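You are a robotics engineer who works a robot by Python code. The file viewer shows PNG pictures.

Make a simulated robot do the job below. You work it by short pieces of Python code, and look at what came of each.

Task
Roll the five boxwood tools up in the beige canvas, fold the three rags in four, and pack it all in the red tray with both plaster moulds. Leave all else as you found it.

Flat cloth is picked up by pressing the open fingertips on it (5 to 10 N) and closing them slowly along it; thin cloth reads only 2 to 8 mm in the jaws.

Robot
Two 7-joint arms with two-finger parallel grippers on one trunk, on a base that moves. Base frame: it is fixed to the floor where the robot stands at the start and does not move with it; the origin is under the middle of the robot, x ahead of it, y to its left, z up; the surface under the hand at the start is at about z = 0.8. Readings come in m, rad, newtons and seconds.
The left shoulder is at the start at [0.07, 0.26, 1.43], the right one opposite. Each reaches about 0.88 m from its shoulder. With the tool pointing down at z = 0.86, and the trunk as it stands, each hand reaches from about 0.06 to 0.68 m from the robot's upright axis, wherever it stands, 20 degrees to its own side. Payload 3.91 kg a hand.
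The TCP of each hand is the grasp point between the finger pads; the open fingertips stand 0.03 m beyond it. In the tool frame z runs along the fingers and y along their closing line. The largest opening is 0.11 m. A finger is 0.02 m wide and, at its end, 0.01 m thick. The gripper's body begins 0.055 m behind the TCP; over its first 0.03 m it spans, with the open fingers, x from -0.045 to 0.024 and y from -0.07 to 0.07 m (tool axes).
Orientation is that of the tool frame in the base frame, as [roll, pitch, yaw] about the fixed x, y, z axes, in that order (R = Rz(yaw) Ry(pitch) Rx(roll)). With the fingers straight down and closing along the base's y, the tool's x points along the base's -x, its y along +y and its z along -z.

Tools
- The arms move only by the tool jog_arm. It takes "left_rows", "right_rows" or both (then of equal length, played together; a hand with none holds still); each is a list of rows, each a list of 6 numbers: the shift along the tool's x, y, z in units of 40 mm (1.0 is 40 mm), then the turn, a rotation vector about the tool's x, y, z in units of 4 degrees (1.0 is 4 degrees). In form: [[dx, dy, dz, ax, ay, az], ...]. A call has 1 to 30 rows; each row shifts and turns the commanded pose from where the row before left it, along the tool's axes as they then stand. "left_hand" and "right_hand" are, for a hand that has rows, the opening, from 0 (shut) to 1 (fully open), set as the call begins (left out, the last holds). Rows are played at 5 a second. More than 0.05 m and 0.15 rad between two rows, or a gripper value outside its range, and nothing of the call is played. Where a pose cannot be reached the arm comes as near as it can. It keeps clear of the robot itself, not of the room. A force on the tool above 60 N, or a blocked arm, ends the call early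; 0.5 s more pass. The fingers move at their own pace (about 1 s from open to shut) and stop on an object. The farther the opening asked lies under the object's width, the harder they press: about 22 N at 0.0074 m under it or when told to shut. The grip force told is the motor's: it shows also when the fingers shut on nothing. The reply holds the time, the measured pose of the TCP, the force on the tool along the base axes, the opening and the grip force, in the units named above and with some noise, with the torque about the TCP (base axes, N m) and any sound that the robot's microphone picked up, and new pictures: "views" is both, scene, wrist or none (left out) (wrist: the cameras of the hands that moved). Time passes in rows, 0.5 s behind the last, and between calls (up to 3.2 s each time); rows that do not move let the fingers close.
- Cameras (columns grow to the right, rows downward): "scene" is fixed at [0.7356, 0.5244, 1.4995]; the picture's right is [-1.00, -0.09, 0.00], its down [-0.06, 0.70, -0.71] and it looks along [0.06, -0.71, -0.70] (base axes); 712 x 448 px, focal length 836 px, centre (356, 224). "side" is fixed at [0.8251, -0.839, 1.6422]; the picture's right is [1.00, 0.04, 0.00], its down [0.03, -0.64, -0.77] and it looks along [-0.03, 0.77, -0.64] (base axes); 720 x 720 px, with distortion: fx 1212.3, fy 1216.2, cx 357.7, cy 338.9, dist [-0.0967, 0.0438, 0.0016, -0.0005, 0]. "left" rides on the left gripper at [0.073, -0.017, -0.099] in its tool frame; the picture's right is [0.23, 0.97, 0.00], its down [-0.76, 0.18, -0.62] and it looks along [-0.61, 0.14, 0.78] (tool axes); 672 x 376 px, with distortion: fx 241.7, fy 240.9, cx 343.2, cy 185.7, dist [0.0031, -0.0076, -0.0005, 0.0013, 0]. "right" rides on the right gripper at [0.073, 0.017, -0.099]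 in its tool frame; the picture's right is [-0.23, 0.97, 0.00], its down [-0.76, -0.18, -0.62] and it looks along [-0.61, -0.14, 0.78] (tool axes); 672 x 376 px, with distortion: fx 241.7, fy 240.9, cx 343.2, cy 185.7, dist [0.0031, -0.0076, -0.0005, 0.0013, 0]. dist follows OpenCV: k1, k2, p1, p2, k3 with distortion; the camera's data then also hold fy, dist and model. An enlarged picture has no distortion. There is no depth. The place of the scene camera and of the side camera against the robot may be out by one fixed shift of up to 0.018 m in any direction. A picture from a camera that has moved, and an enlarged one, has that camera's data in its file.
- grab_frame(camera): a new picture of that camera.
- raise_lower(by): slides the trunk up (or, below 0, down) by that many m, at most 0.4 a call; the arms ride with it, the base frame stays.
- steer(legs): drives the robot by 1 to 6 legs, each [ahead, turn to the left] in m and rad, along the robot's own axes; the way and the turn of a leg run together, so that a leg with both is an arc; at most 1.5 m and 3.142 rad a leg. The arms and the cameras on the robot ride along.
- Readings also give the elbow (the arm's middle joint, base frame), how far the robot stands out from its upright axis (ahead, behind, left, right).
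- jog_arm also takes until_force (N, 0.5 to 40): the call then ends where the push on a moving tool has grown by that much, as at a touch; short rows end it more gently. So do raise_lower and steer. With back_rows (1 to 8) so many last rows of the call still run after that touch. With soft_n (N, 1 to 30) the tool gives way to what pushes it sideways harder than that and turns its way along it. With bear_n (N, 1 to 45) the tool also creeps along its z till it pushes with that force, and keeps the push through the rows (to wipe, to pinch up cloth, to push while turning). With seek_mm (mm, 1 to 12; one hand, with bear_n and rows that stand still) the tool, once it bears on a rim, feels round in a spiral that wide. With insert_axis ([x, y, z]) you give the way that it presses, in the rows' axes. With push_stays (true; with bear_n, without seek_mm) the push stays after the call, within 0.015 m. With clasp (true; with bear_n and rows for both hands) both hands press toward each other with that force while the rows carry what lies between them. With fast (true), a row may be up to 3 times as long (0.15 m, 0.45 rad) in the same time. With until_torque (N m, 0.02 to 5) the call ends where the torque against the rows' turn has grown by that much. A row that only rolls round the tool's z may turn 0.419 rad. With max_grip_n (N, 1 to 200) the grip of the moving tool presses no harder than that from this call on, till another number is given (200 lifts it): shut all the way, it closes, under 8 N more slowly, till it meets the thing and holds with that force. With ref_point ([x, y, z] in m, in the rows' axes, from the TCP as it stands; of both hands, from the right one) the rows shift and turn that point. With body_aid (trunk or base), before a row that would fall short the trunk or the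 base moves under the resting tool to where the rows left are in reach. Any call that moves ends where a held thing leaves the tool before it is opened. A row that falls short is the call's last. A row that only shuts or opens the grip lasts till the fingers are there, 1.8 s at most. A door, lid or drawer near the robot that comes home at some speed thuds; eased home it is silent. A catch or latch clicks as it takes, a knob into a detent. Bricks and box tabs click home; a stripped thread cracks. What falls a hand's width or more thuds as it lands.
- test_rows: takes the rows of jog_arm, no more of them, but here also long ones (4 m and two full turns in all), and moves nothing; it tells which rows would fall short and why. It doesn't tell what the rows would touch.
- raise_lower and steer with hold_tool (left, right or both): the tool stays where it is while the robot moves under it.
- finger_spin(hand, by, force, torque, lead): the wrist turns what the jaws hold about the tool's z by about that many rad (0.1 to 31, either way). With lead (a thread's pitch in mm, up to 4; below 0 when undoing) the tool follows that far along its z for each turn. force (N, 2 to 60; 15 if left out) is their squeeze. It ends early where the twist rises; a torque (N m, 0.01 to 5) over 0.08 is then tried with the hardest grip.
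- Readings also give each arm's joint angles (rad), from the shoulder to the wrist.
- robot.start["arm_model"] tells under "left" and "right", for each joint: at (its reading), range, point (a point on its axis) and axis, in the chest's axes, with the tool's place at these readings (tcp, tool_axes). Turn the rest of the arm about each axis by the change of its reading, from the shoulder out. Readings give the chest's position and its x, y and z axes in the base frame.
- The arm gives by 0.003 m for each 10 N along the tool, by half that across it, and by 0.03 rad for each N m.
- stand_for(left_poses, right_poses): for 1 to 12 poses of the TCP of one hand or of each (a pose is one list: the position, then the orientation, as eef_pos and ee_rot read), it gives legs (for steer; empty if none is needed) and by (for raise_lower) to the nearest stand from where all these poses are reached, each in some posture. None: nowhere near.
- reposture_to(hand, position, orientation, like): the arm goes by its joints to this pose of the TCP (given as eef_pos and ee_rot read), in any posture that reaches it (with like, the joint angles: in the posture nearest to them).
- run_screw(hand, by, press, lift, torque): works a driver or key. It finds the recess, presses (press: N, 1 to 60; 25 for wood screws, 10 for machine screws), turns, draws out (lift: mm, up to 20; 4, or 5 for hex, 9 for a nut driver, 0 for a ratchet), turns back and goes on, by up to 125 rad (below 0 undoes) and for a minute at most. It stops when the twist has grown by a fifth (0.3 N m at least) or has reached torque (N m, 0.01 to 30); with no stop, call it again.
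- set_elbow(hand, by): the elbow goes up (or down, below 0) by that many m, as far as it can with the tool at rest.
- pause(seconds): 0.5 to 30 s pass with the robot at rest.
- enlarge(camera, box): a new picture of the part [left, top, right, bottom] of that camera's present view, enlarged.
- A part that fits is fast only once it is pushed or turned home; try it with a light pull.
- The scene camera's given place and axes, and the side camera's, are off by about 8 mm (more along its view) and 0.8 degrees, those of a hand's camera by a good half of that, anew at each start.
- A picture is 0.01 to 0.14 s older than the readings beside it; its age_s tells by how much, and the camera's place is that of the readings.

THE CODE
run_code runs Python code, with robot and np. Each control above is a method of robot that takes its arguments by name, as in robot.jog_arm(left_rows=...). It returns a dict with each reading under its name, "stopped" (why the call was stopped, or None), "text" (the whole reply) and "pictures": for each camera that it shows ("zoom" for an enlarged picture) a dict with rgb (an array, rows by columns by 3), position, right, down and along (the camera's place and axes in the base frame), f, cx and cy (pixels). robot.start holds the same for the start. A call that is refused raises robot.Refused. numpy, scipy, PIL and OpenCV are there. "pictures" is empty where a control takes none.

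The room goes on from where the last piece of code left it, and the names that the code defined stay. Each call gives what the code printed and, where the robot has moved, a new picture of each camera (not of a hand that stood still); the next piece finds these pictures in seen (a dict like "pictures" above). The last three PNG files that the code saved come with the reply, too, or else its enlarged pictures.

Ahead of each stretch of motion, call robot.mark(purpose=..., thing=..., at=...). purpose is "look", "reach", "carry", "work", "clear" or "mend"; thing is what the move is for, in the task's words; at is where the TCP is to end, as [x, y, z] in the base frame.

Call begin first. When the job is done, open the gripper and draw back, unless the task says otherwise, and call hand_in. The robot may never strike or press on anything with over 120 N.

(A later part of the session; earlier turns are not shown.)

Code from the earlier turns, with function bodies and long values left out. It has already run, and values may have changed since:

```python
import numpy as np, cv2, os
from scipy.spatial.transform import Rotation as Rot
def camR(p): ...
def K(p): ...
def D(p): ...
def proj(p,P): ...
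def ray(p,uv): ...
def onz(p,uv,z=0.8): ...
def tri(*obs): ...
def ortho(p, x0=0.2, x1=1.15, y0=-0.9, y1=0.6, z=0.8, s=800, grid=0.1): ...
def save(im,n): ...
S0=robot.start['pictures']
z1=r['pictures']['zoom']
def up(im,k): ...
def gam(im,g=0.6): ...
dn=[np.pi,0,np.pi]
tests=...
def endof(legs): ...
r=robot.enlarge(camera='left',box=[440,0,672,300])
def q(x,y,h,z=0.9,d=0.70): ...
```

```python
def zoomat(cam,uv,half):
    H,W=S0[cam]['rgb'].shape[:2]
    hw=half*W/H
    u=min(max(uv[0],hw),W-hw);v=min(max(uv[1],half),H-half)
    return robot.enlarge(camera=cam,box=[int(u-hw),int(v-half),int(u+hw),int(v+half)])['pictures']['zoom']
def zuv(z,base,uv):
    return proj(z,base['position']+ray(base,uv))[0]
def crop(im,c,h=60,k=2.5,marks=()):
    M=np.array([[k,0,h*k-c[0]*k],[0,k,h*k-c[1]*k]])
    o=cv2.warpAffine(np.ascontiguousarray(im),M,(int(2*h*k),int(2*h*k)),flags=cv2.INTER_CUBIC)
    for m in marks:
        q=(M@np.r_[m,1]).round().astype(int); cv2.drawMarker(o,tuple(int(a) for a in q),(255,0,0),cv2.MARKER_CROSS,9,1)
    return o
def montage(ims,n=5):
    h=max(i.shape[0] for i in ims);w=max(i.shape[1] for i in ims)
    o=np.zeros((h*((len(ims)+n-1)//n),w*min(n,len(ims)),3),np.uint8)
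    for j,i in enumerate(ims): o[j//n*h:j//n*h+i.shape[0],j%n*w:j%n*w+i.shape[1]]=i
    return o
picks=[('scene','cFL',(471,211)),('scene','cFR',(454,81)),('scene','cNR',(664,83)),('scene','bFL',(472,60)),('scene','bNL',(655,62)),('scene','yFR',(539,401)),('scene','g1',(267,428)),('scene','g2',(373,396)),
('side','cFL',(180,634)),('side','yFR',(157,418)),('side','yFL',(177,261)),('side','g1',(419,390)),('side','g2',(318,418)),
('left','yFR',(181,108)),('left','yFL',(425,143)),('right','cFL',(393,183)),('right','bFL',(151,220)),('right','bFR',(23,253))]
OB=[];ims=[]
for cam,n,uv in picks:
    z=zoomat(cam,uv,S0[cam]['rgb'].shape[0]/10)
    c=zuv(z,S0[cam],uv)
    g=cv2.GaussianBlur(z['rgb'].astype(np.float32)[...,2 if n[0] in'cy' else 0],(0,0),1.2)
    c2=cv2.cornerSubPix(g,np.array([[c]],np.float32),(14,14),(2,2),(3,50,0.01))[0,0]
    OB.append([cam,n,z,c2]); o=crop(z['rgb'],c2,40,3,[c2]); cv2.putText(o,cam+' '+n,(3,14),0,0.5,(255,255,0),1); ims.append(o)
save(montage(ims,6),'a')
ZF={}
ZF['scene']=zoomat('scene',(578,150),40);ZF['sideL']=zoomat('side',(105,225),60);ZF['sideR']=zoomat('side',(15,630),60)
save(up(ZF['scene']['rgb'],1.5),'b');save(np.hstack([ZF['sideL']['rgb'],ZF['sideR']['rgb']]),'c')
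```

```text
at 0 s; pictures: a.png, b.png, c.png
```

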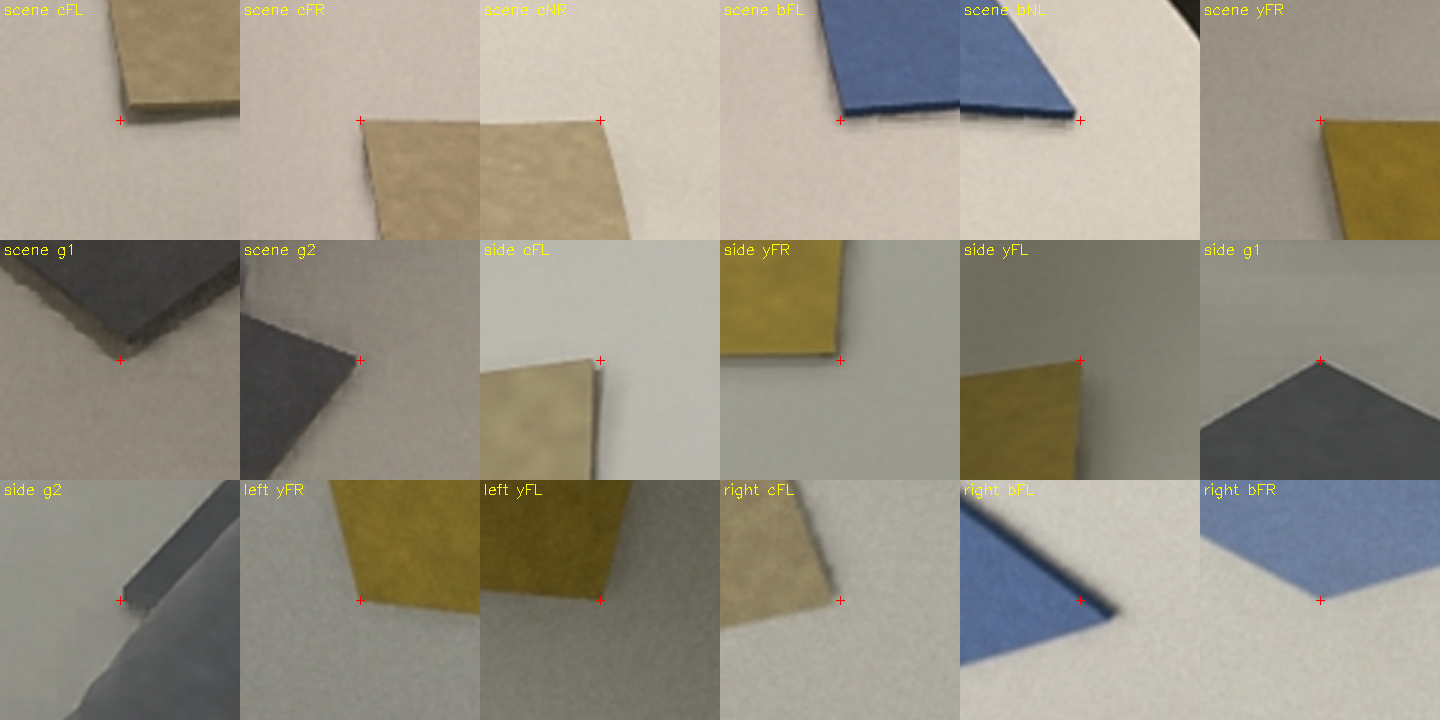

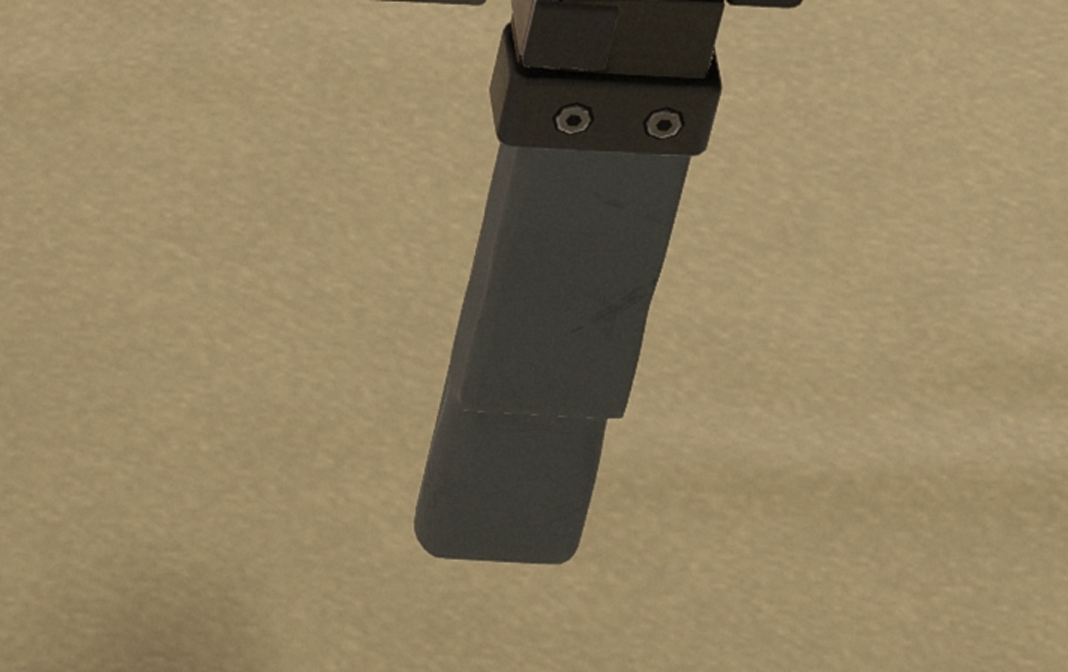

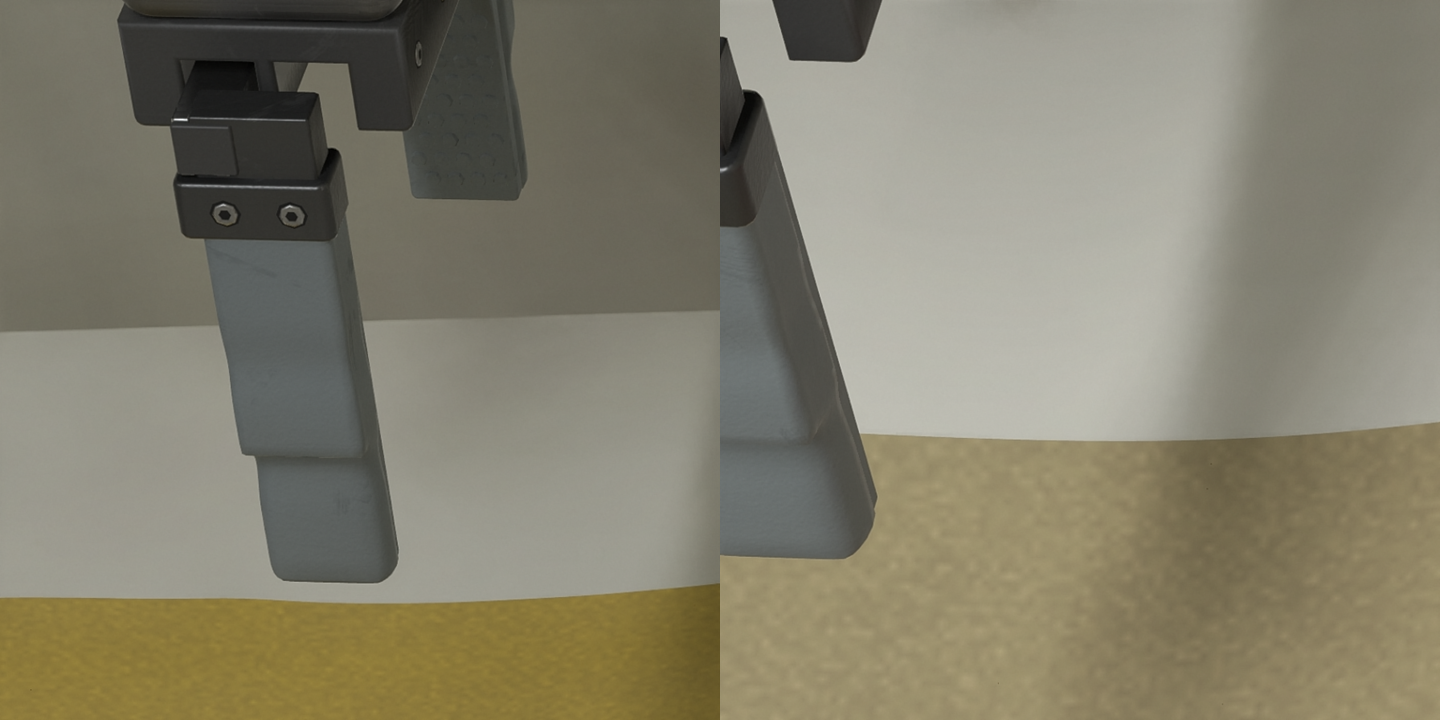

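```python
for o in OB:
    if o[0]=='right' and o[1]=='bFL': o[3]=o[3]+np.array([35,14])/3
    if o[0]=='scene' and o[1]=='cFL': o[3]=o[3]+np.array([8,-10])/3
    if o[0]=='scene' and o[1]=='g1': o[3]=o[3]+np.array([5,-14])/3
    if o[0]=='side' and o[1]=='cFL': o[3]=o[3]+np.array([-7,0])/3
ZF['L1']=zoomat('left',(228,125),32);ZF['L2']=zoomat('left',(440,170),32);ZF['R1']=zoomat('right',(248,172),32);ZF['R2']=zoomat('right',(448,135),32)
save(montage([gam(ZF[k]['rgb']) for k in('L1','L2','R1','R2')],2),'a')
ZF['sqS']=zoomat('scene',(167,300),40);ZF['sqD']=zoomat('side',(557,478),60)
save(montage([ZF['sqS']['rgb'],ZF['sqD']['rgb']],2),'b')
```

```text
at 0 s; pictures: a.png, b.png
```

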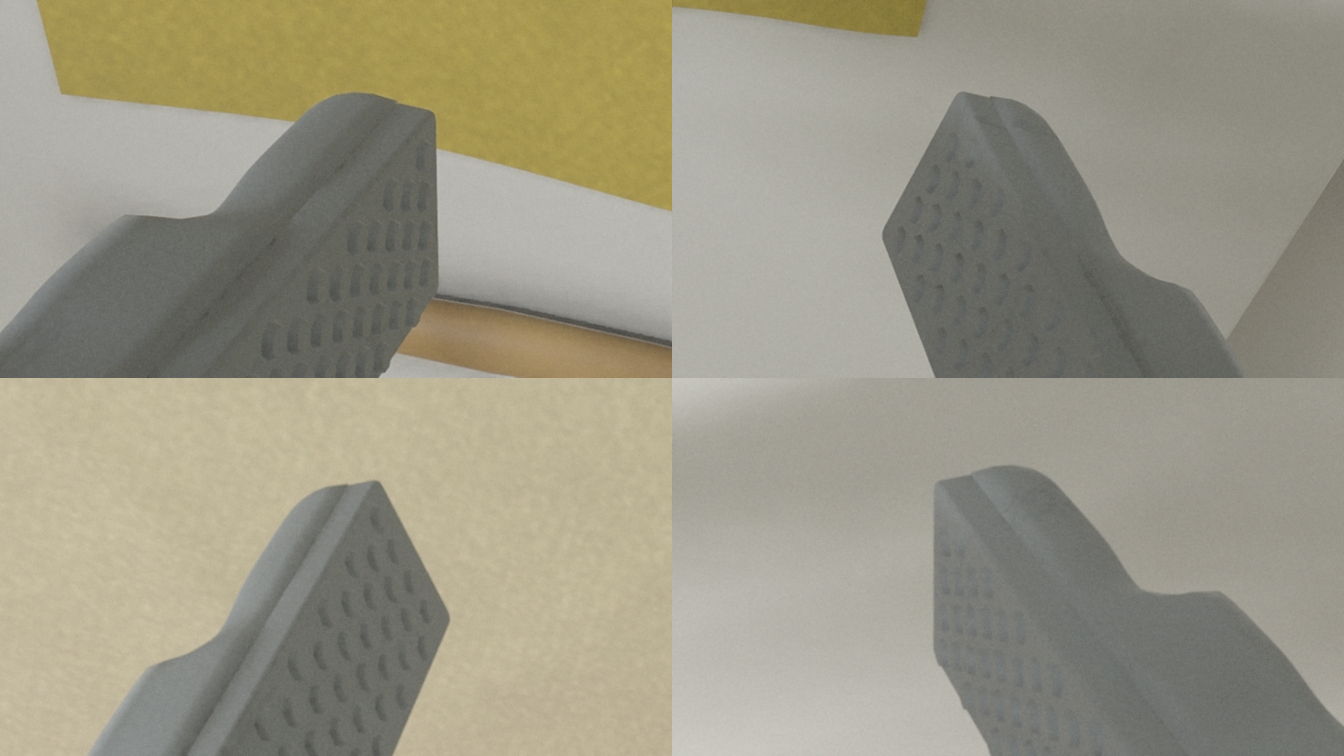

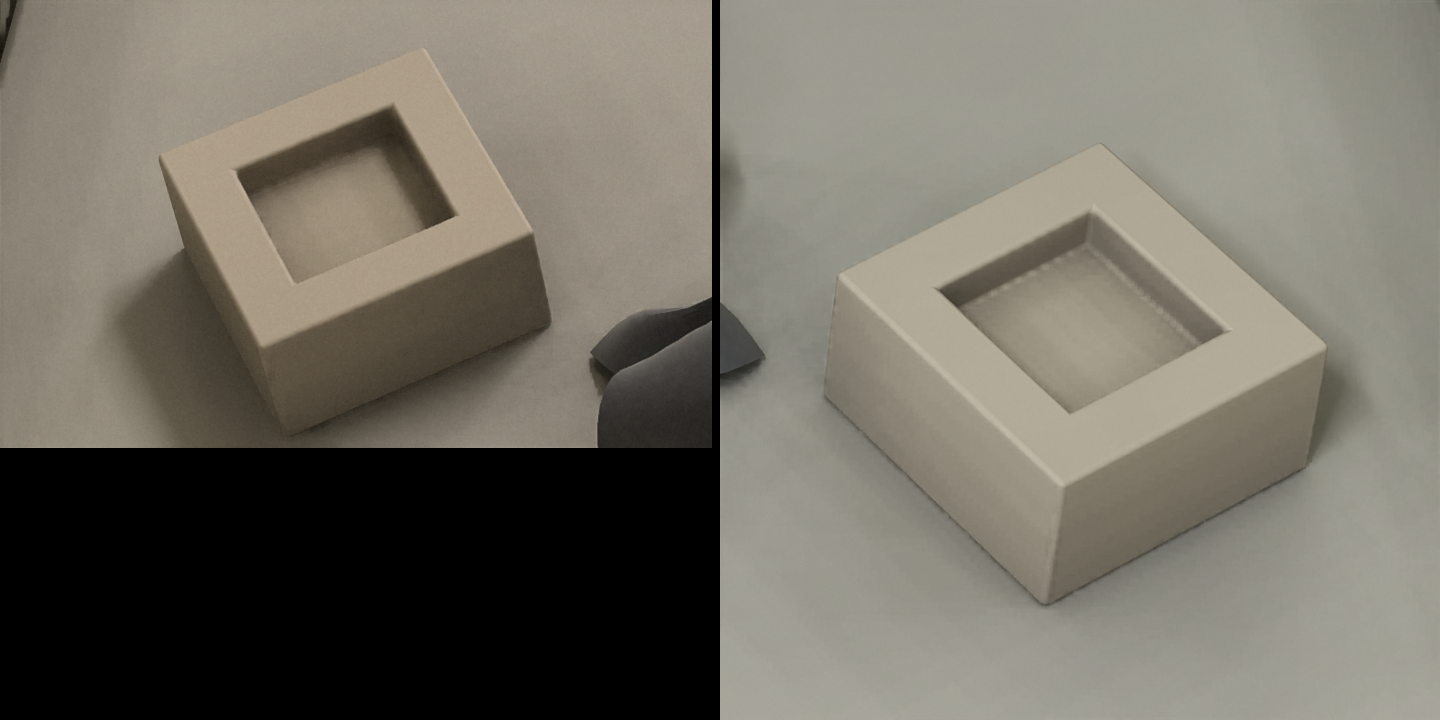

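```python
from scipy.optimize import least_squares
def Rm(e): return Rot.from_euler('xyz',e).as_matrix()
def pose(r,h): return np.array(r[h+'_eef_pos'],float),Rm(r[h+'_ee_rot'])
CAL={c:np.zeros(6) for c in('scene','side','left','right')}
def corr(p,cam,cal=None):
    c=(cal or CAL)[cam]; R=camR(p); U,_,Vt=np.linalg.svd(R);R=U@Vt
    q=dict(p); q['position']=p['position']+c[:3]@R
    R2=Rot.from_rotvec(c[3:]).as_matrix()@R
    q['right'],q['down'],q['along']=R2; return q
st=robot.start
def tp(r,h,v): P,R=pose(r,h); return P+R@np.array(v)
FIX=[('scene',ZF['scene'],np.array([497,560])/1.5,tp(st,'right',[0,.063,.029]),.0015),
('side',ZF['sideL'],(331,582),tp(st,'left',[0,-.063,.029]),.0015),('side',ZF['sideL'],(465,199),tp(st,'left',[0,.055,.03]),.0012),('side',ZF['sideR'],(125,558),tp(st,'right',[-.007,-.063,.029]),.002)]
for cam,k,a,b,y in[('left','L1',(436,112),(438,293),-.055),('left','L2',(289,91),(209,235),.055),('right','R1',(378,102),(451,239),-.055),('right','R2',(262,103),(262,280),.055)]:
    FIX+=[(cam,ZF[k],a,tp(st,cam,[.01,y,.03]),.0005),(cam,ZF[k],b,tp(st,cam,[-.01,y,.03]),.0005)]
PT=[(o[0],o[2],o[3],o[1]) for o in OB]
for n,a,b in[('s1',(160,157),(606,345)),('s2',(424,48),(342,486)),('s3',(532,231),(118,276)),('s4',(262,346),(381,143)),('s5',(232,169),(512,331)),('s7',(459,215),(212,288)),('sb',(551,323),(103,395)),('g3',(591,353),(45,356))]:
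    PT+=[('scene',ZF['sqS'],a,n),('side',ZF['sqD'],b,n)]
FLAT={'cFL':.002,'cFR':.002,'cNR':.002,'bFL':.001,'bNL':.001,'bFR':.002,'yFR':.002,'yFL':.002,'g1':.002,'sb':0}
def BA(zt0=0.8,zs=0.01):
    names=sorted({p[3] for p in PT}); cams=list(CAL)
    X0=np.array([[onz(p[1],p[2],0.81) for p in PT if p[3]==n][0] for n in names])
    def un(x): return {c:x[6*i:6*i+6] for i,c in enumerate(cams)},x[24],dict(zip(names,x[25:].reshape(-1,3)))
    def f(x):
        cal,zt,X=un(x);R=[]
        for c in cams:
            R+=list(cal[c][:3]/(0.012 if c in('scene','side') else 0.003))+list(cal[c][3:]/(0.012 if c in('scene','side') else 0.006))
        R.append((zt-zt0)/zs)
        def e(cam,p,uv,P):
            q=corr(p,cam,cal); d=ray(q,uv); return np.cross(P-q['position'],d)
        for cam,p,uv,P,s in FIX: R+=list(e(cam,p,uv,P)/s)
        for cam,p,uv,n in PT: R+=list(e(cam,p,uv,X[n])/0.0008)
        for n in names:
            if n in FLAT: R.append((X[n][2]-zt-FLAT[n])/0.0007)
        return np.array(R)
    s=least_squares(f,np.r_[np.zeros(24),zt0,X0.ravel()],loss='soft_l1',x_scale=0.01)
    cal,zt,X=un(s.x); print('cost',s.cost,'zt',zt,'max',np.abs(s.fun).max())
    for c in cams: print(c,cal[c].round(4))
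    return cal,zt,X
CAL,ZT,XP=BA()
for n,v in XP.items(): print(n,v.round(4))
```

```text
cost 10.589698268273384 zt 0.7985570956238978 max 1.7317390879381171
scene [ 0.0061 -0.0045 -0.0208  0.0104 -0.0024  0.0016]
side [ 0.0021 -0.0141  0.011   0.003   0.0006  0.0006]
left [0.0031 0.0012 0.0028 0.003  0.0017 0.01  ]
right [ 0.0006 -0.0017 -0.0025 -0.0023  0.0008  0.0086]
bFL [ 0.6478 -0.5239  0.7996]
bFR [ 0.67   -0.7908  0.8006]
bNL [ 0.3728 -0.5458  0.7996]
cFL [ 0.651  -0.2011  0.8009]
cFR [ 0.6747 -0.4725  0.8006]
cNR [ 0.3705 -0.4965  0.8006]
g1 [0.8523 0.1166 0.8004]
g2 [0.7493 0.0694 0.7997]
g3 [ 0.9341 -0.0057  0.7998]
s1 [ 1.0191 -0.025   0.8262]
s2 [ 0.9751 -0.057   0.8264]
s3 [ 0.9435 -0.0132  0.8265]
s4 [0.9876 0.0184 0.8266]
s5 [ 1.0045 -0.023   0.8266]
s7 [ 0.9581 -0.0156  0.8268]
sb [ 0.9434 -0.0129  0.7987]
yFL [0.564  0.331  0.8008]
yFR [0.5867 0.0613 0.8   ]
at 0 s; pictures: none, as the robot has not moved
```

```python
def grab(cam): return corr(robot.grab_frame(camera=cam)['pictures'][cam],cam)
def zoom(cam,box): return corr(robot.enlarge(camera=cam,box=[int(b) for b in box])['pictures']['zoom'],cam)
sc=grab('scene');sd=grab('side')
def toolfit(p,z,box):
    x0,x1,y0,y1=box;s=2000
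    im=ortho(p,x0,x1,y0,y1,z,s,None); hsv=cv2.cvtColor(im,cv2.COLOR_RGB2HSV)
    m=((hsv[...,0]>8)&(hsv[...,0]<22)&(hsv[...,1]>110)&(hsv[...,2]>50)).astype(np.uint8)
    n,l,stt,_=cv2.connectedComponentsWithStats(m); k=1+np.argmax(stt[1:,4])
    r,c=np.nonzero(l==k); P=np.stack([x1-r/s,y1-c/s],1); mu=P.mean(0); u=np.linalg.svd(P-mu,full_matrices=False)[2][0]
    if u[np.argmax(abs(u))]<0:u=-u
    t=(P-mu)@u; w=[round(((t>=a)&(t<a+.02)).sum()/s/s/.02,4) for a in np.arange(t.min(),t.max()-.01,.02)]
    return dict(cen=mu.round(4),mid=(mu+u*(t.min()+t.max())/2).round(4),ang=round(np.degrees(np.arctan2(u[1],u[0])),1),L=round(t.max()-t.min(),4),w=[float(a) for a in w])
for n,p,b in[('t1',sc,(.48,.56,-.17,.04)),('t2',sd,(.6,.66,.03,.25)),('t3',sc,(.7,.94,-.11,-.04)),('t3',sd,(.7,.94,-.11,-.04)),('t4',sc,(.75,.96,-.18,-.11)),('t5',sd,(.82,1.03,.11,.22))]:
    print(n,toolfit(p,ZT+.008,b))
save(np.hstack([ortho(sc,.3,1.12,-.75,.15,ZT,900),ortho(sd,.3,1.12,-.3,.5,ZT,900)]),'a')
print('tray rim',tri((sc,(157,146)),(sd,(652,586))),tri((sc,(424,157)),(sd,(249,580))))
rc=corr(S0['right'],'right'); z1c=corr(z1,'right')
print('tray near right bottom',onz(z1c,(266,137),ZT),'rim',[onz(z1c,(178,236),z) for z in(.86,.865,.87)])
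print('table right end',onz(z1c,(0,228),ZT),onz(z1c,(245,316),ZT))
print('round top',onz(sd,(294,320),ZT+.03),'bottom front',onz(sd,(295,355),ZT), onz(sd,(266,322),ZT+.03),onz(sd,(321,322),ZT+.03))
print('wall corner',[onz(sd,(519,200),z) for z in(.8,.75,.7,.6)],[onz(sd,(533,0),z) for z in(1.0,.95,.9,.8)],'table corner',onz(sd,(550,205),ZT),onz(sd,(700,680),ZT))
print('front edge',onz(sc,(712,125),ZT),onz(sc,(683,62),ZT))
```

```text
t1 {'cen': array([ 0.5165, -0.0441]), 'mid': array([ 0.5171, -0.0532]), 'ang': np.float64(94.0), 'L': np.float64(0.1561), 'w': [0.0082, 0.0103, 0.0115, 0.0127, 0.0123, 0.0136, 0.0176, 0.0125]}
t2 {'cen': array([0.6192, 0.1338]), 'mid': array([0.6191, 0.1367]), 'ang': np.float64(90.9), 'L': np.float64(0.1546), 'w': [0.0114, 0.008, 0.0106, 0.012, 0.0119, 0.0104, 0.0079, 0.0056]}
t3 {'cen': array([ 0.8152, -0.0651]), 'mid': array([ 0.8192, -0.0645]), 'ang': np.float64(9.4), 'L': np.float64(0.1712), 'w': [0.0155, 0.0124, 0.0119, 0.0129, 0.0142, 0.0127, 0.0117, 0.0105, 0.006]}
t3 {'cen': array([ 0.8161, -0.0668]), 'mid': array([ 0.8188, -0.0664]), 'ang': np.float64(8.1), 'L': np.float64(0.1715), 'w': [0.0163, 0.0119, 0.0113, 0.0128, 0.014, 0.013, 0.012, 0.012, 0.0064]}
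t4 {'cen': array([ 0.8528, -0.14  ]), 'mid': array([ 0.8561, -0.1395]), 'ang': np.float64(9.4), 'L': np.float64(0.159), 'w': [0.0179, 0.0216, 0.0157, 0.0165, 0.0163, 0.0152, 0.0176, 0.0138]}
t5 {'cen': array([0.9261, 0.1593]), 'mid': array([0.9272, 0.1596]), 'ang': np.float64(17.0), 'L': np.float64(0.1627), 'w': [0.0086, 0.0158, 0.0144, 0.0155, 0.0152, 0.0143, 0.0152, 0.0089]}
tray rim (array([ 1.0319, -0.1996,  0.8798]), array([0.0047, 0.0047])) (array([ 0.7134, -0.2053,  0.8813]), array([0.0006, 0.0006]))
tray near right bottom [ 0.730839   -0.68101767  0.7985571 ] rim [array([ 0.75972351, -0.73456961,  0.86      ]), array([ 0.75084784, -0.7187436 ,  0.865     ]), array([ 0.74197217, -0.70291759,  0.87      ])]
table right end [ 0.81305773 -1.09713192  0.7985571 ] [ 1.10013277 -1.07715447  0.7985571 ]
round top [0.71603771 0.19109672 0.8285571 ] bottom front [0.71797199 0.16848892 0.7985571 ] [0.6862504  0.18645801 0.8285571 ] [0.74529219 0.18888329 0.8285571 ]
wall corner [array([0.97800854, 0.48063577, 0.8       ]), array([0.986964  , 0.55758126, 0.75      ]), array([0.99591947, 0.63452674, 0.7       ]), array([1.01383039, 0.78841772, 0.6       ])] [array([0.98996633, 0.63967779, 1.        ]), array([1.00261934, 0.75274961, 0.95      ]), array([1.01527235, 0.86582142, 0.9       ]), array([1.04057837, 1.09196506, 0.8       ])] table corner [1.01697969 0.47321497 0.7985571 ] [ 1.08541552 -0.2292204   0.7985571 ]
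front edge [ 0.3198952  -0.40457456  0.7985571 ] [ 0.33163642 -0.5539144   0.7985571 ]
at 0 s; pictures: a.png
```

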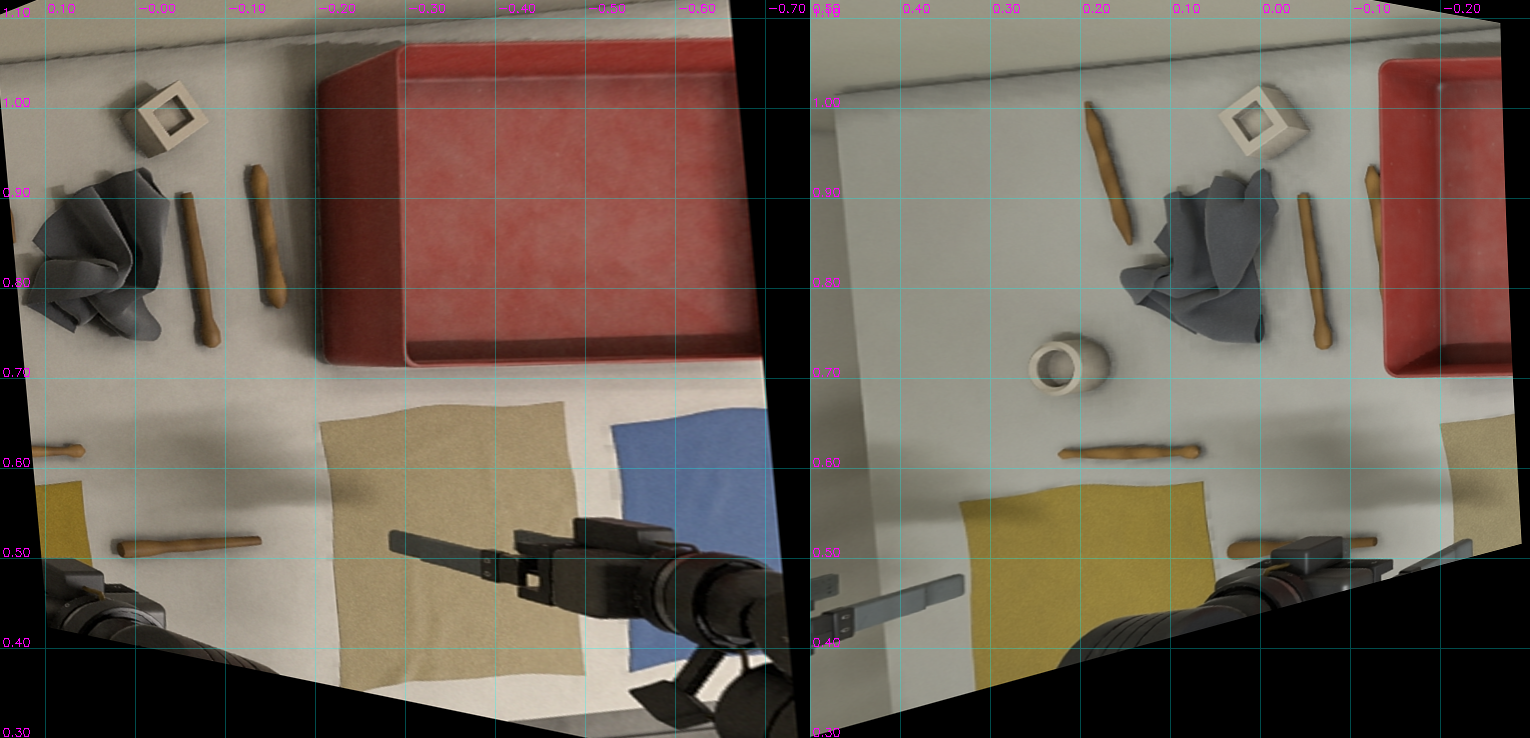

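```python
AM=robot.start['arm_model']
def FK(h,q):
    m=AM[h];R=np.eye(3);t=np.zeros(3);pts=[];axs=[]
    for a0,p,ax,qi in zip(m['at'],m['point'],m['axis'],q):
        p=np.array(p);ax=np.array(ax)/np.linalg.norm(ax)
        pts.append(R@p+t);axs.append(R@ax)
        Ri=Rot.from_rotvec(ax*(qi-a0)).as_matrix(); t=t+R@(p-Ri@p); R=R@Ri
    return R@np.array(m['tcp'])+t,R@np.array(m['tool_axes']).T,np.array(pts),np.array(axs)
def Rz(a): return Rot.from_euler('z',a,degrees=True).as_matrix()
def Ry(a): return Rot.from_euler('y',a,degrees=True).as_matrix()
def Rx(a): return Rot.from_euler('x',a,degrees=True).as_matrix()
R0=np.diag([-1.,1,-1])
def ori(yaw=0,tilt=0,tdir=0):
    # yaw: turn of the default pose about base z; tilt: fingers point toward azimuth tdir by tilt degrees
    return Rz(tdir)@Ry(-tilt)@Rz(-tdir)@Rz(yaw)@R0
def IK(h,P,R,stand,q0=None):
    x,y,hd,zc=stand; Rb=Rz(hd); p=Rb.T@(np.array(P)-[x,y,zc]); Rt=Rb.T@R
    rg=np.array(AM[h]['range']); qn=np.array([0.37,0.1,0,1.4,0,-1.6,0]); q=np.array(q0 if q0 is not None else qn)
    def f(q):
        a,b,_,_=FK(h,q); return np.r_[(a-p)*100,Rot.from_matrix(b@Rt.T).as_rotvec()*20,0.03*(q-qn)*[.3,1,1,.3,1,.6,.1]]
    s=least_squares(f,np.clip(q,rg[:,0]+.06,rg[:,1]-.06),bounds=(rg[:,0]+.05,rg[:,1]-.05))
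    pts=FK(h,s.x)[2]@Rb.T+[x,y,zc]
    return np.linalg.norm(s.fun[:6]),s.x,pts
print(FK('left',AM['left']['at'])[1].round(3))
def force_stand(x,y,hd,zc=1.23):
    Rb=Rz(hd);L=[];Rr=[]
    for sgn,lst in((1,L),(-1,Rr)):
        for az in(-15,20,60,100):
            d=0.615;p=Rb@np.array([0.07+d*np.cos(np.radians(az)),sgn*(0.26+d*np.sin(np.radians(az))),0])+[x,y,zc-0.19]
            lst.append(list(p)+list(Rot.from_matrix(ori(hd+sgn*az)).as_euler('xyz')))
    r=robot.stand_for(left_poses=L,right_poses=Rr)
    if r.get('legs') is None: return None
    e=endof(r['legs']);return [float(e[0]),float(e[1]),round(np.degrees(e[2])),r['by']]
for a in[(.225,-.225,0),(.225,-.225,-45),(.225,-.225,-60),(.225,-.225,-90),(.225,-.225,60),(.225,-.225,90),(.3,-.225,-45),(.3,-.225,-60),(.3,-.225,45),(.3,-.225,60),(.3,-.225,90),(.15,-.225,90)]:
    print(a,force_stand(*a,zc=1.13))
```

```text
[[-1.     0.    -0.002]
 [ 0.     1.     0.001]
 [ 0.002  0.001 -1.   ]]
(0.225, -0.225, 0) [0.3, -0.225, 0, -0.3]
(0.225, -0.225, -45) None
(0.225, -0.225, -60) None
(0.225, -0.225, -90) None
(0.225, -0.225, 60) [0.225, -0.225, 60, -0.3]
(0.225, -0.225, 90) None
(0.3, -0.225, -45) None
(0.3, -0.225, -60) None
(0.3, -0.225, 45) None
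(0.3, -0.225, 60) None
(0.3, -0.225, 90) None
(0.15, -0.225, 90) [0.15, -0.15, 90, -0.3]
at 0 s; pictures: scene, side
```

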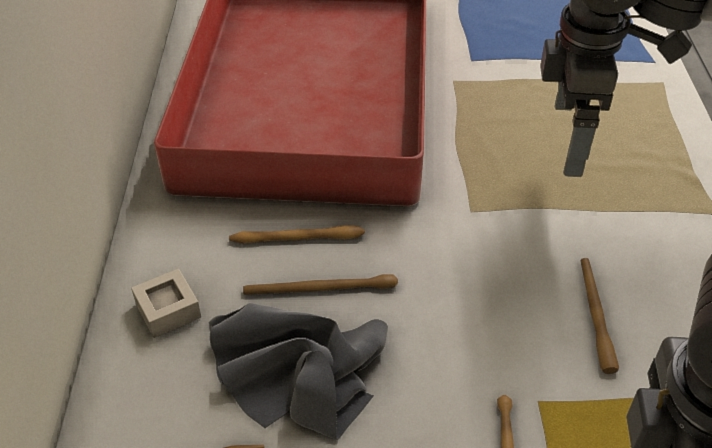

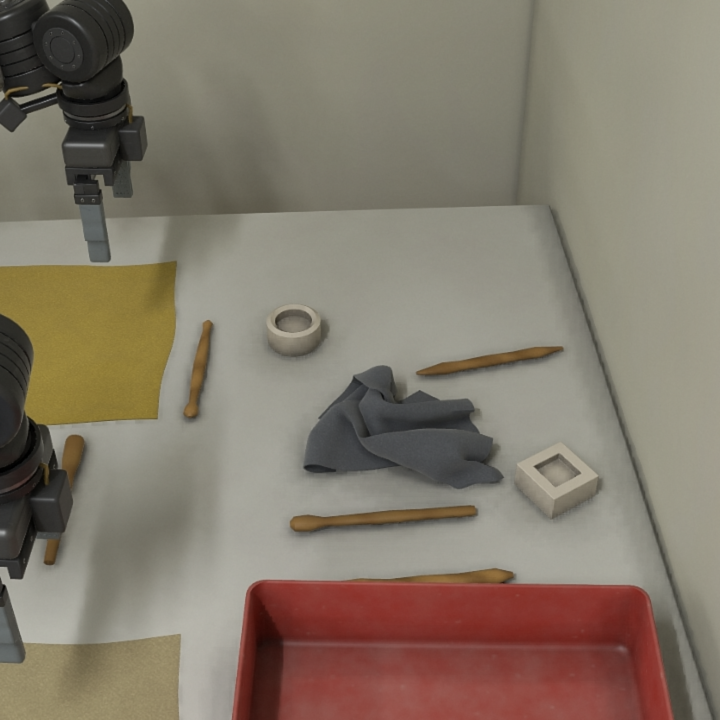

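```python
def force_stand(x,y,hd,zc=1.23,d=0.58):
    Rb=Rz(hd);L=[];Rr=[]
    for sgn,lst in((1,L),(-1,Rr)):
        for az in(-15,20,60,100):
            p=Rb@np.array([0.07+d*np.cos(np.radians(az)),sgn*(0.26+d*np.sin(np.radians(az))),0])+[x,y,zc-0.19]
            lst.append(list(p)+list(Rot.from_matrix(ori(hd+sgn*az)).as_euler('xyz')))
    r=robot.stand_for(left_poses=L,right_poses=Rr)
    if r.get('legs') is None: return None
    e=endof(r['legs']);return [float(e[0]),float(e[1]),round(np.degrees(e[2])),r['by']]
for hd in(-90,-60,-45,-30,30,45,60,90):
    print(hd,[force_stand(x,-.3,hd,zc=1.23,d=0.6) for x in(.15,.225,.3,.375)])
```

```text
-90 [[0.15, -0.375, -90, -0.1], None, None, None]
-60 [[0.15, -0.375, -60, -0.2], [0.225, -0.375, -60, -0.2], None, None]
-45 [[0.15, -0.375, -30, -0.2], [0.225, -0.375, -30, -0.2], None, None]
-30 [[0.225, -0.3, -30, -0.2], [0.3, -0.375, -15, -0.2], None, None]
30 [[0.225, -0.3, 30, -0.2], [0.3, -0.3, 30, -0.2], [0.3, -0.3, 30, -0.2], None]
45 [[0.15, -0.225, 30, -0.2], [0.225, -0.225, 30, -0.2], None, None]
60 [[0.15, -0.225, 60, -0.2], [0.225, -0.225, 60, -0.2], None, None]
90 [[0.15, -0.15, 90, -0.2], None, None, None]
at 0 s; pictures: scene, side
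```

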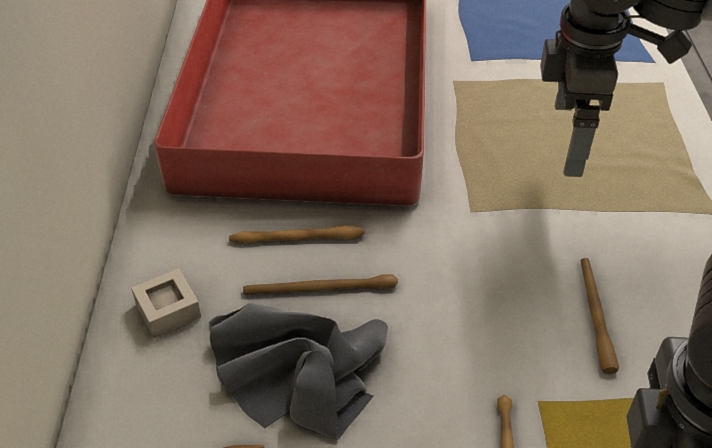

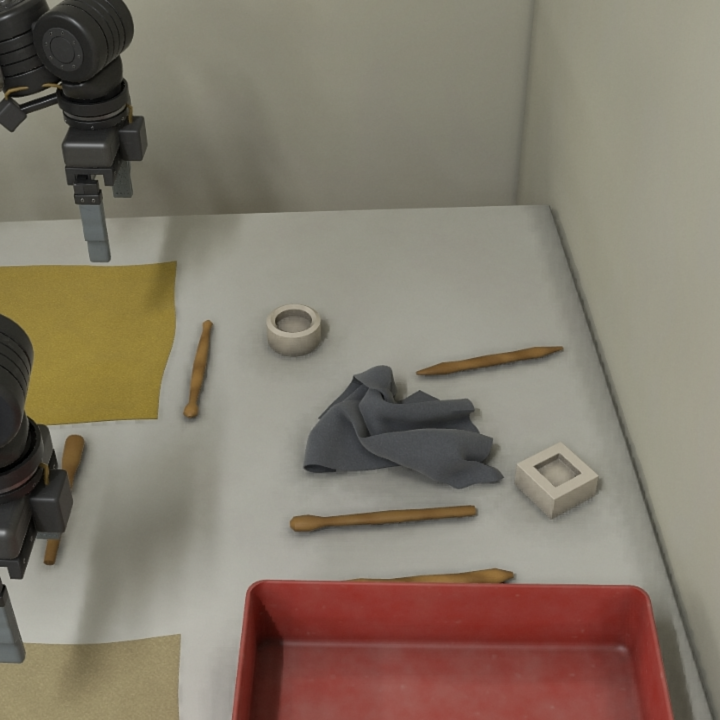

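```python
from scipy.spatial.transform import Slerp
LAST=dict(robot.start)
def upd(r):
    global LAST
    if 'left_eef_pos' in r: LAST=r
    return r
def cur(h): return pose(LAST,h)
def ypr(R):
    z=R[:,2]; return round(np.degrees(np.arctan2(-R[0,1],R[1,1])),1),round(np.degrees(np.arccos(np.clip(-z[2],-1,1))),1)
def rep(r,hs=('left','right')):
    print('t',r.get('clock'),'stopped:',r.get('stopped'),'base',r.get('robot x, y, heading'),'chest z',r['chest position'][2])
    for h in hs:
        P,R=pose(r,h); print(' ',h,P,'yaw,tilt',*ypr(R),'F',r[h+'_wrist_force'],'open',r[h+'_opening'],'grip',r[h+'_finger_force'],'elb',r[h+'_elbow'],'q',np.round(r[h+'_joint angles'],2))
    known=('clock','left_','right_','trunk travel','robot x','stands out','chest ')
    ex=[l for l in r['text'].split('\n') if l and not l.startswith(known)]
    if ex: print('  *',' | '.join(ex))
def dense(wps,blend=0.04):
    # wps: [(P,R[,blend])]; rounded corners; returns dense poses
    n=len(wps);Ps=[np.array(w[0],float) for w in wps];Rs=Rot.from_matrix([w[1] for w in wps]);sl=Slerp(np.arange(n),Rs)
    L=[max(np.linalg.norm(Ps[i+1]-Ps[i]),0.3*(Rs[i].inv()*Rs[i+1]).magnitude(),1e-6) for i in range(n-1)]
    lin=lambda t:(lambda i:Ps[i]+(Ps[i+1]-Ps[i])*(t-i))(min(int(t),n-2))
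    T=np.linspace(0,n-1,200*(n-1)+1);out=np.array([lin(t) for t in T])
    for i in range(1,n-1):
        b=wps[i][2] if len(wps[i])>2 else blend
        a1=min(b/L[i-1],0.5 if i>1 else 0.9);a2=min(b/L[i],0.5 if i<n-2 else 0.9)
        if b<=0: continue
        A=lin(i-a1);C=lin(i+a2);m=(T>i-a1)&(T<i+a2)
        u=np.where(T[m]<i,0.5*(T[m]-i+a1)/a1,0.5+0.5*(T[m]-i)/a2)[:,None]
        out[m]=(1-u)**2*A+2*u*(1-u)*Ps[i]+u*u*C
    return out,sl(T)
def cost(Pd,Rd,v,w):
    return np.maximum(np.linalg.norm(np.diff(Pd,axis=0),axis=1)/(v*0.2),(Rd[:-1].inv()*Rd[1:]).magnitude()/(w*0.2))+1e-9
def prof(N,ramp=2.0):
    k=np.arange(N)+0.5; s=np.minimum(1,np.minimum(k+0.3,N-k+0.3)/(ramp+0.3)); return np.r_[0,np.cumsum(s)]
def plan(paths,v=0.22,w=0.68,sync=False,blend=0.04,starts=None,ramp=2.0):
    D_={h:dense([(starts or {}).get(h) or cur(h)]+list(p),blend) for h,p in paths.items()}
    C={h:cost(*D_[h],v,w) for h in D_}
    if sync: m=np.max(list(C.values()),0);C={h:m for h in C}
    tot=max(c.sum() for c in C.values());N=1
    while prof(N,ramp)[-1]<tot:N+=1
    f=prof(N,ramp)/prof(N,ramp)[-1];out={}
    for h,(Pd,Rd) in D_.items():
        cs=np.r_[0,np.cumsum(C[h])];idx=np.interp(f*cs[-1],cs,np.arange(len(cs)))
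        out[h]=(np.stack([np.interp(idx,np.arange(len(cs)),Pd[:,k]) for k in range(3)],1),Slerp(np.arange(len(cs)),Rd)(np.clip(idx,0,len(cs)-1)).as_matrix())
    return out
def torows(P,R): return [[float(a) for a in np.r_[R[i].T@(P[i+1]-P[i])/0.04,np.degrees(Rot.from_matrix(R[i].T@R[i+1]).as_rotvec())/4]] for i in range(len(P)-1)]
def test(paths,**k):
    pl=plan(paths,**k);rows={h+'_rows':torows(*pl[h]) for h in pl};n=len(next(iter(rows.values())))
    if n>30:
        ix=np.linspace(0,n,31).round().astype(int);rows={h+'_rows':torows(pl[h][0][ix],pl[h][1][ix]) for h in pl}
    t=robot.test_rows(**rows)['text'];print('test',n,'rows:',t.replace('\n',' | '));return t
def go(paths,hands=None,v=0.22,w=0.68,sync=False,blend=0.04,ramp=2.0,quiet=False,starts=None,**kw):
    pl=plan(paths,v,w,sync,blend,starts,ramp);rows={h:torows(*pl[h]) for h in pl};n=len(next(iter(rows.values())))
    parts=int(np.ceil(n/30));sz=int(np.ceil(n/parts))
    for i in range(0,n,sz):
        a={h+'_rows':rows[h][i:i+sz] for h in rows}
        if i==0:
            for h,o in (hands or {}).items(): a[h+'_hand']=float(min(1,o/0.11))
        r=upd(robot.jog_arm(**a,**kw))
        if r['stopped']: break
    if not quiet or r['stopped']: rep(r,list(paths))
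    return r
def grip(hands,n=1,**kw):
    a={}
    for h,o in hands.items(): a[h+'_rows']=[[0]*6]*n; a[h+'_hand']=float(min(1,o/0.11))
    r=upd(robot.jog_arm(**a,**kw));rep(r,list(hands));return r
def chk(h,P,R,stand,name=''):
    e,q,pts=IK(h,P,R,stand);print(name,h,'err %.2f'%e,'q',q.round(2),'elbow',pts[3].round(2))
for hd in(-10,-18):
    B=(0.21,-0.24,hd,1.28);print(B)
    chk('left',[.926,.159,.83],ori(17),B,'t5');chk('left',[.926,.159,.92],ori(17),B,'t5up');chk('left',[.853,-.14,.83],ori(9),B,'t4');chk('left',[.57,-.345,.84],ori(-85.5),B,'drop')
    for n,h,p,y in[('FL','left',[.65,-.24],-85),('FR','right',[.665,-.44],95),('NL','left',[.365,-.26],-85),('NR','right',[.38,-.46],95)]: chk(h,p+[.83],ori(y),B,n)
chk('left',[.619,.134,.83],ori(-89),(0,0,0,1.28),'t2');chk('right',[.5165,-.044,.83],ori(94),(0,0,0,1.28),'t1')
lc=corr(S0['left'],'left');P,R=cur('left')
for uv in[(130,200),(535,260),(65,262),(566,328)]:
    d=R.T@ray(lc,uv);o=R.T@(lc['position']-P);print(uv,[(o+d*(x-o[0])/d[0]).round(3) for x in(.017,.024)])
```

```text
(0.21, -0.24, -10, 1.28)
t5 left err 0.00 q [ 0.85  0.32  0.28  0.63  0.03 -1.52  0.02] elbow [0.63 0.08 1.07]
t5up left err 0.00 q [ 0.84  0.33  0.26  0.92  0.08 -1.81 -0.01] elbow [0.63 0.08 1.07]
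t4 left err 0.00 q [ 0.6  -0.05 -0.07  1.18 -0.01 -1.78  0.43] elbow [ 0.55 -0.06  0.99]
drop left err 1.12 q [ 0.19 -0.18 -0.77  1.74 -0.   -1.96 -0.54] elbow [ 0.4  -0.1   0.92]
FL left err 0.91 q [ 0.18 -0.09 -0.46  1.79 -0.   -1.96 -0.84] elbow [ 0.41 -0.06  0.92]
FR right err 0.33 q [ 0.27 -0.09 -0.32  1.68  0.   -1.96 -1.5 ] elbow [ 0.37 -0.49  0.93]
NL left err 1.64 q [-0.06  0.17 -1.24  2.21 -0.   -1.96 -0.07] elbow [0.32 0.04 0.9 ]
NR right err 0.00 q [-0.16  0.52 -0.93  2.44  0.45 -1.96 -1.23] elbow [ 0.17 -0.67  0.94]
(0.21, -0.24, -18, 1.28)
t5 left err 0.00 q [ 0.67  0.4   0.45  0.88  0.09 -1.64 -0.08] elbow [0.63 0.07 1.03]
t5up left err 0.00 q [ 0.7   0.43  0.4   1.1   0.13 -1.91 -0.09] elbow [0.64 0.07 1.04]
t4 left err 0.00 q [ 0.49  0.03  0.05  1.37  0.03 -1.86  0.39] elbow [ 0.56 -0.06  0.96]
drop left err 1.70 q [ 0.12 -0.1  -0.68  1.87 -0.   -1.96 -0.49] elbow [ 0.41 -0.09  0.91]
FL left err 1.42 q [ 0.09 -0.03 -0.34  1.92 -0.   -1.96 -0.83] elbow [ 0.41 -0.06  0.91]
FR right err 0.00 q [ 0.35 -0.19 -0.37  1.53 -0.12 -1.92 -1.44] elbow [ 0.37 -0.48  0.94]
NL left err 1.50 q [-0.09  0.22 -1.21  2.26 -0.   -1.96  0.05] elbow [0.35 0.05 0.91]
NR right err 0.61 q [-0.46 -0.35  0.07  2.38 -0.77 -1.96 -1.47] elbow [ 0.11 -0.35  0.95]
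t2 left err 0.00 q [ 0.64 -0.14 -0.17  1.1  -0.05 -1.74 -1.29] elbow [0.32 0.2  1.  ]
t1 right err 0.00 q [ 0.4  -0.21 -0.36  1.44 -0.11 -1.89 -1.12] elbow [ 0.24 -0.17  0.95]
(130, 200) [array([ 0.017, -0.059, -0.05 ]), array([ 0.024, -0.054, -0.056])]
(535, 260) [array([ 0.017,  0.067, -0.048]), array([ 0.024,  0.057, -0.054])]
(65, 262) [array([ 0.017, -0.06 , -0.069]), array([ 0.024, -0.054, -0.073])]
(566, 328) [array([ 0.017,  0.061, -0.07 ]), array([ 0.024,  0.051, -0.074])]
at 0 s; pictures: none, as the robot has not moved
```

```python
def nowstand():
    x,y,h=LAST['robot x, y, heading'];c=LAST['chest position'];A=np.array(LAST['chest axes'])
    return (c[0],c[1],np.degrees(np.arctan2(A[0][1],A[0][0])),c[2])
def emul(stand,paths,**k):
    n=nowstand();M=Rz(n[2]-stand[2])
    T=lambda w:(M@(np.array(w[0])-[stand[0],stand[1],stand[3]])+[n[0],n[1],n[3]],M@w[1])
    return test({h:[T(w) for w in p] for h,p in paths.items()},**k)
print(nowstand())
for B in[(0.21,-0.22,-15,1.35),(0.21,-0.22,-15,1.31),(0.21,-0.15,-25,1.37)]:
    print(B)
    drop=[([.57,-.345,.89],ori(-85.5)),([.57,-.345,.84],ori(-85.5)),([.57,-.345,.89],ori(-85.5))]
    emul(B,{'left':drop+[([.926,.159,.89],ori(17)),([.926,.159,.83],ori(17))]})
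    emul(B,{'left':[([.853,-.14,.89],ori(9)),([.853,-.14,.83],ori(9)),([.853,-.14,.93],ori(9))]+drop})
for B in[(0.21,-0.22,-15,1.43),(0.21,-0.15,-25,1.43),(0.15,-0.3,-5,1.43)]:
    print(B)
    emul(B,{'left':[([.65,-.24,.83],ori(-85.5)),([.55,-.25,.9],ori(-85.5)),([.365,-.26,.88],ori(-85.5)),([.365,-.26,.83],ori(-85.5)),([.5,-.25,.97],ori(-85.5))],'right':[([.665,-.44,.83],ori(94.5)),([.565,-.45,.9],ori(94.5)),([.38,-.46,.88],ori(94.5)),([.38,-.46,.83],ori(94.5)),([.515,-.45,.97],ori(94.5))]},sync=True)
```

```text
(0.0002, 0.0, np.float64(0.0), 1.4299)
(0.21, -0.22, -15, 1.35)
test 28 rows: left hand would fall short: row 2, 3, 4, 5, 6, 7, 8, 9, 10, 12, 13, 14, 15, 16, 17, 18 (row 2: the arm would meet the robot's body; short by 0.012 m and 0.052 rad; another posture of the arm reaches the last pose; with body_aid the robot looks for a place from which the rows are in reach)
test 21 rows: left hand would fall short: row 10, 11, 12, 13, 14, 15, 16, 17 (row 10: the arm would meet the robot's body; short by 0.017 m and 0.087 rad; another posture of the arm reaches the last pose; with body_aid the robot looks for a place from which the rows are in reach)
(0.21, -0.22, -15, 1.31)
test 28 rows: left hand would fall short: row 1, 2, 3, 4, 5, 6, 7, 8, 9, 12, 13, 14, 15, 16, 17 (row 1: the arm would meet the robot's body; short by 0.006 m and 0.017 rad; another posture of the arm reaches the last pose; with body_aid the robot looks for a place from which the rows are in reach)
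test 21 rows: left hand would fall short: row 7, 8, 9, 10, 11, 12, 13, 14, 15 (row 7: joint 6 at its end (1 is at the shoulder); short by 0.007 m and 0.017 rad; another posture of the arm reaches the last pose; with body_aid the robot looks for a place from which the rows are in reach)
(0.21, -0.15, -25, 1.37)
test 27 rows: left hand would fall short: row 2, 3, 4, 5, 6, 7, 8, 11, 12, 13, 14, 15, 16 (row 2: the arm would meet the robot's body; short by 0.009 m and 0.035 rad; another posture of the arm reaches the last pose; with body_aid the robot looks for a place from which the rows are in reach)
test 23 rows: left hand would fall short: row 14, 15, 16, 17, 18, 19, 20, 23 (row 14: the arm would meet the robot's body; short by 0.028 m and 0.14 rad; another posture of the arm reaches the last pose; with body_aid the robot looks for a place from which the rows are in reach)
(0.21, -0.22, -15, 1.43)
test 28 rows: left hand would fall short: row 18, 26, 27, 28 (row 18: the arm would meet the robot's body; short by 0.04 m and 0.0 rad; another posture of the arm reaches the last pose; with body_aid the robot looks for a place from which the rows are in reach)
(0.21, -0.15, -25, 1.43)
test 29 rows: left hand would fall short: row 19, 27, 28, 29 (row 19: the arm would meet the robot's body; short by 0.005 m and 0.0 rad; another posture of the arm reaches the last pose; with body_aid the robot looks for a place from which the rows are in reach)
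(0.15, -0.3, -5, 1.43)
test 27 rows: every row is in reach
at 0 s; pictures: scene, side
```

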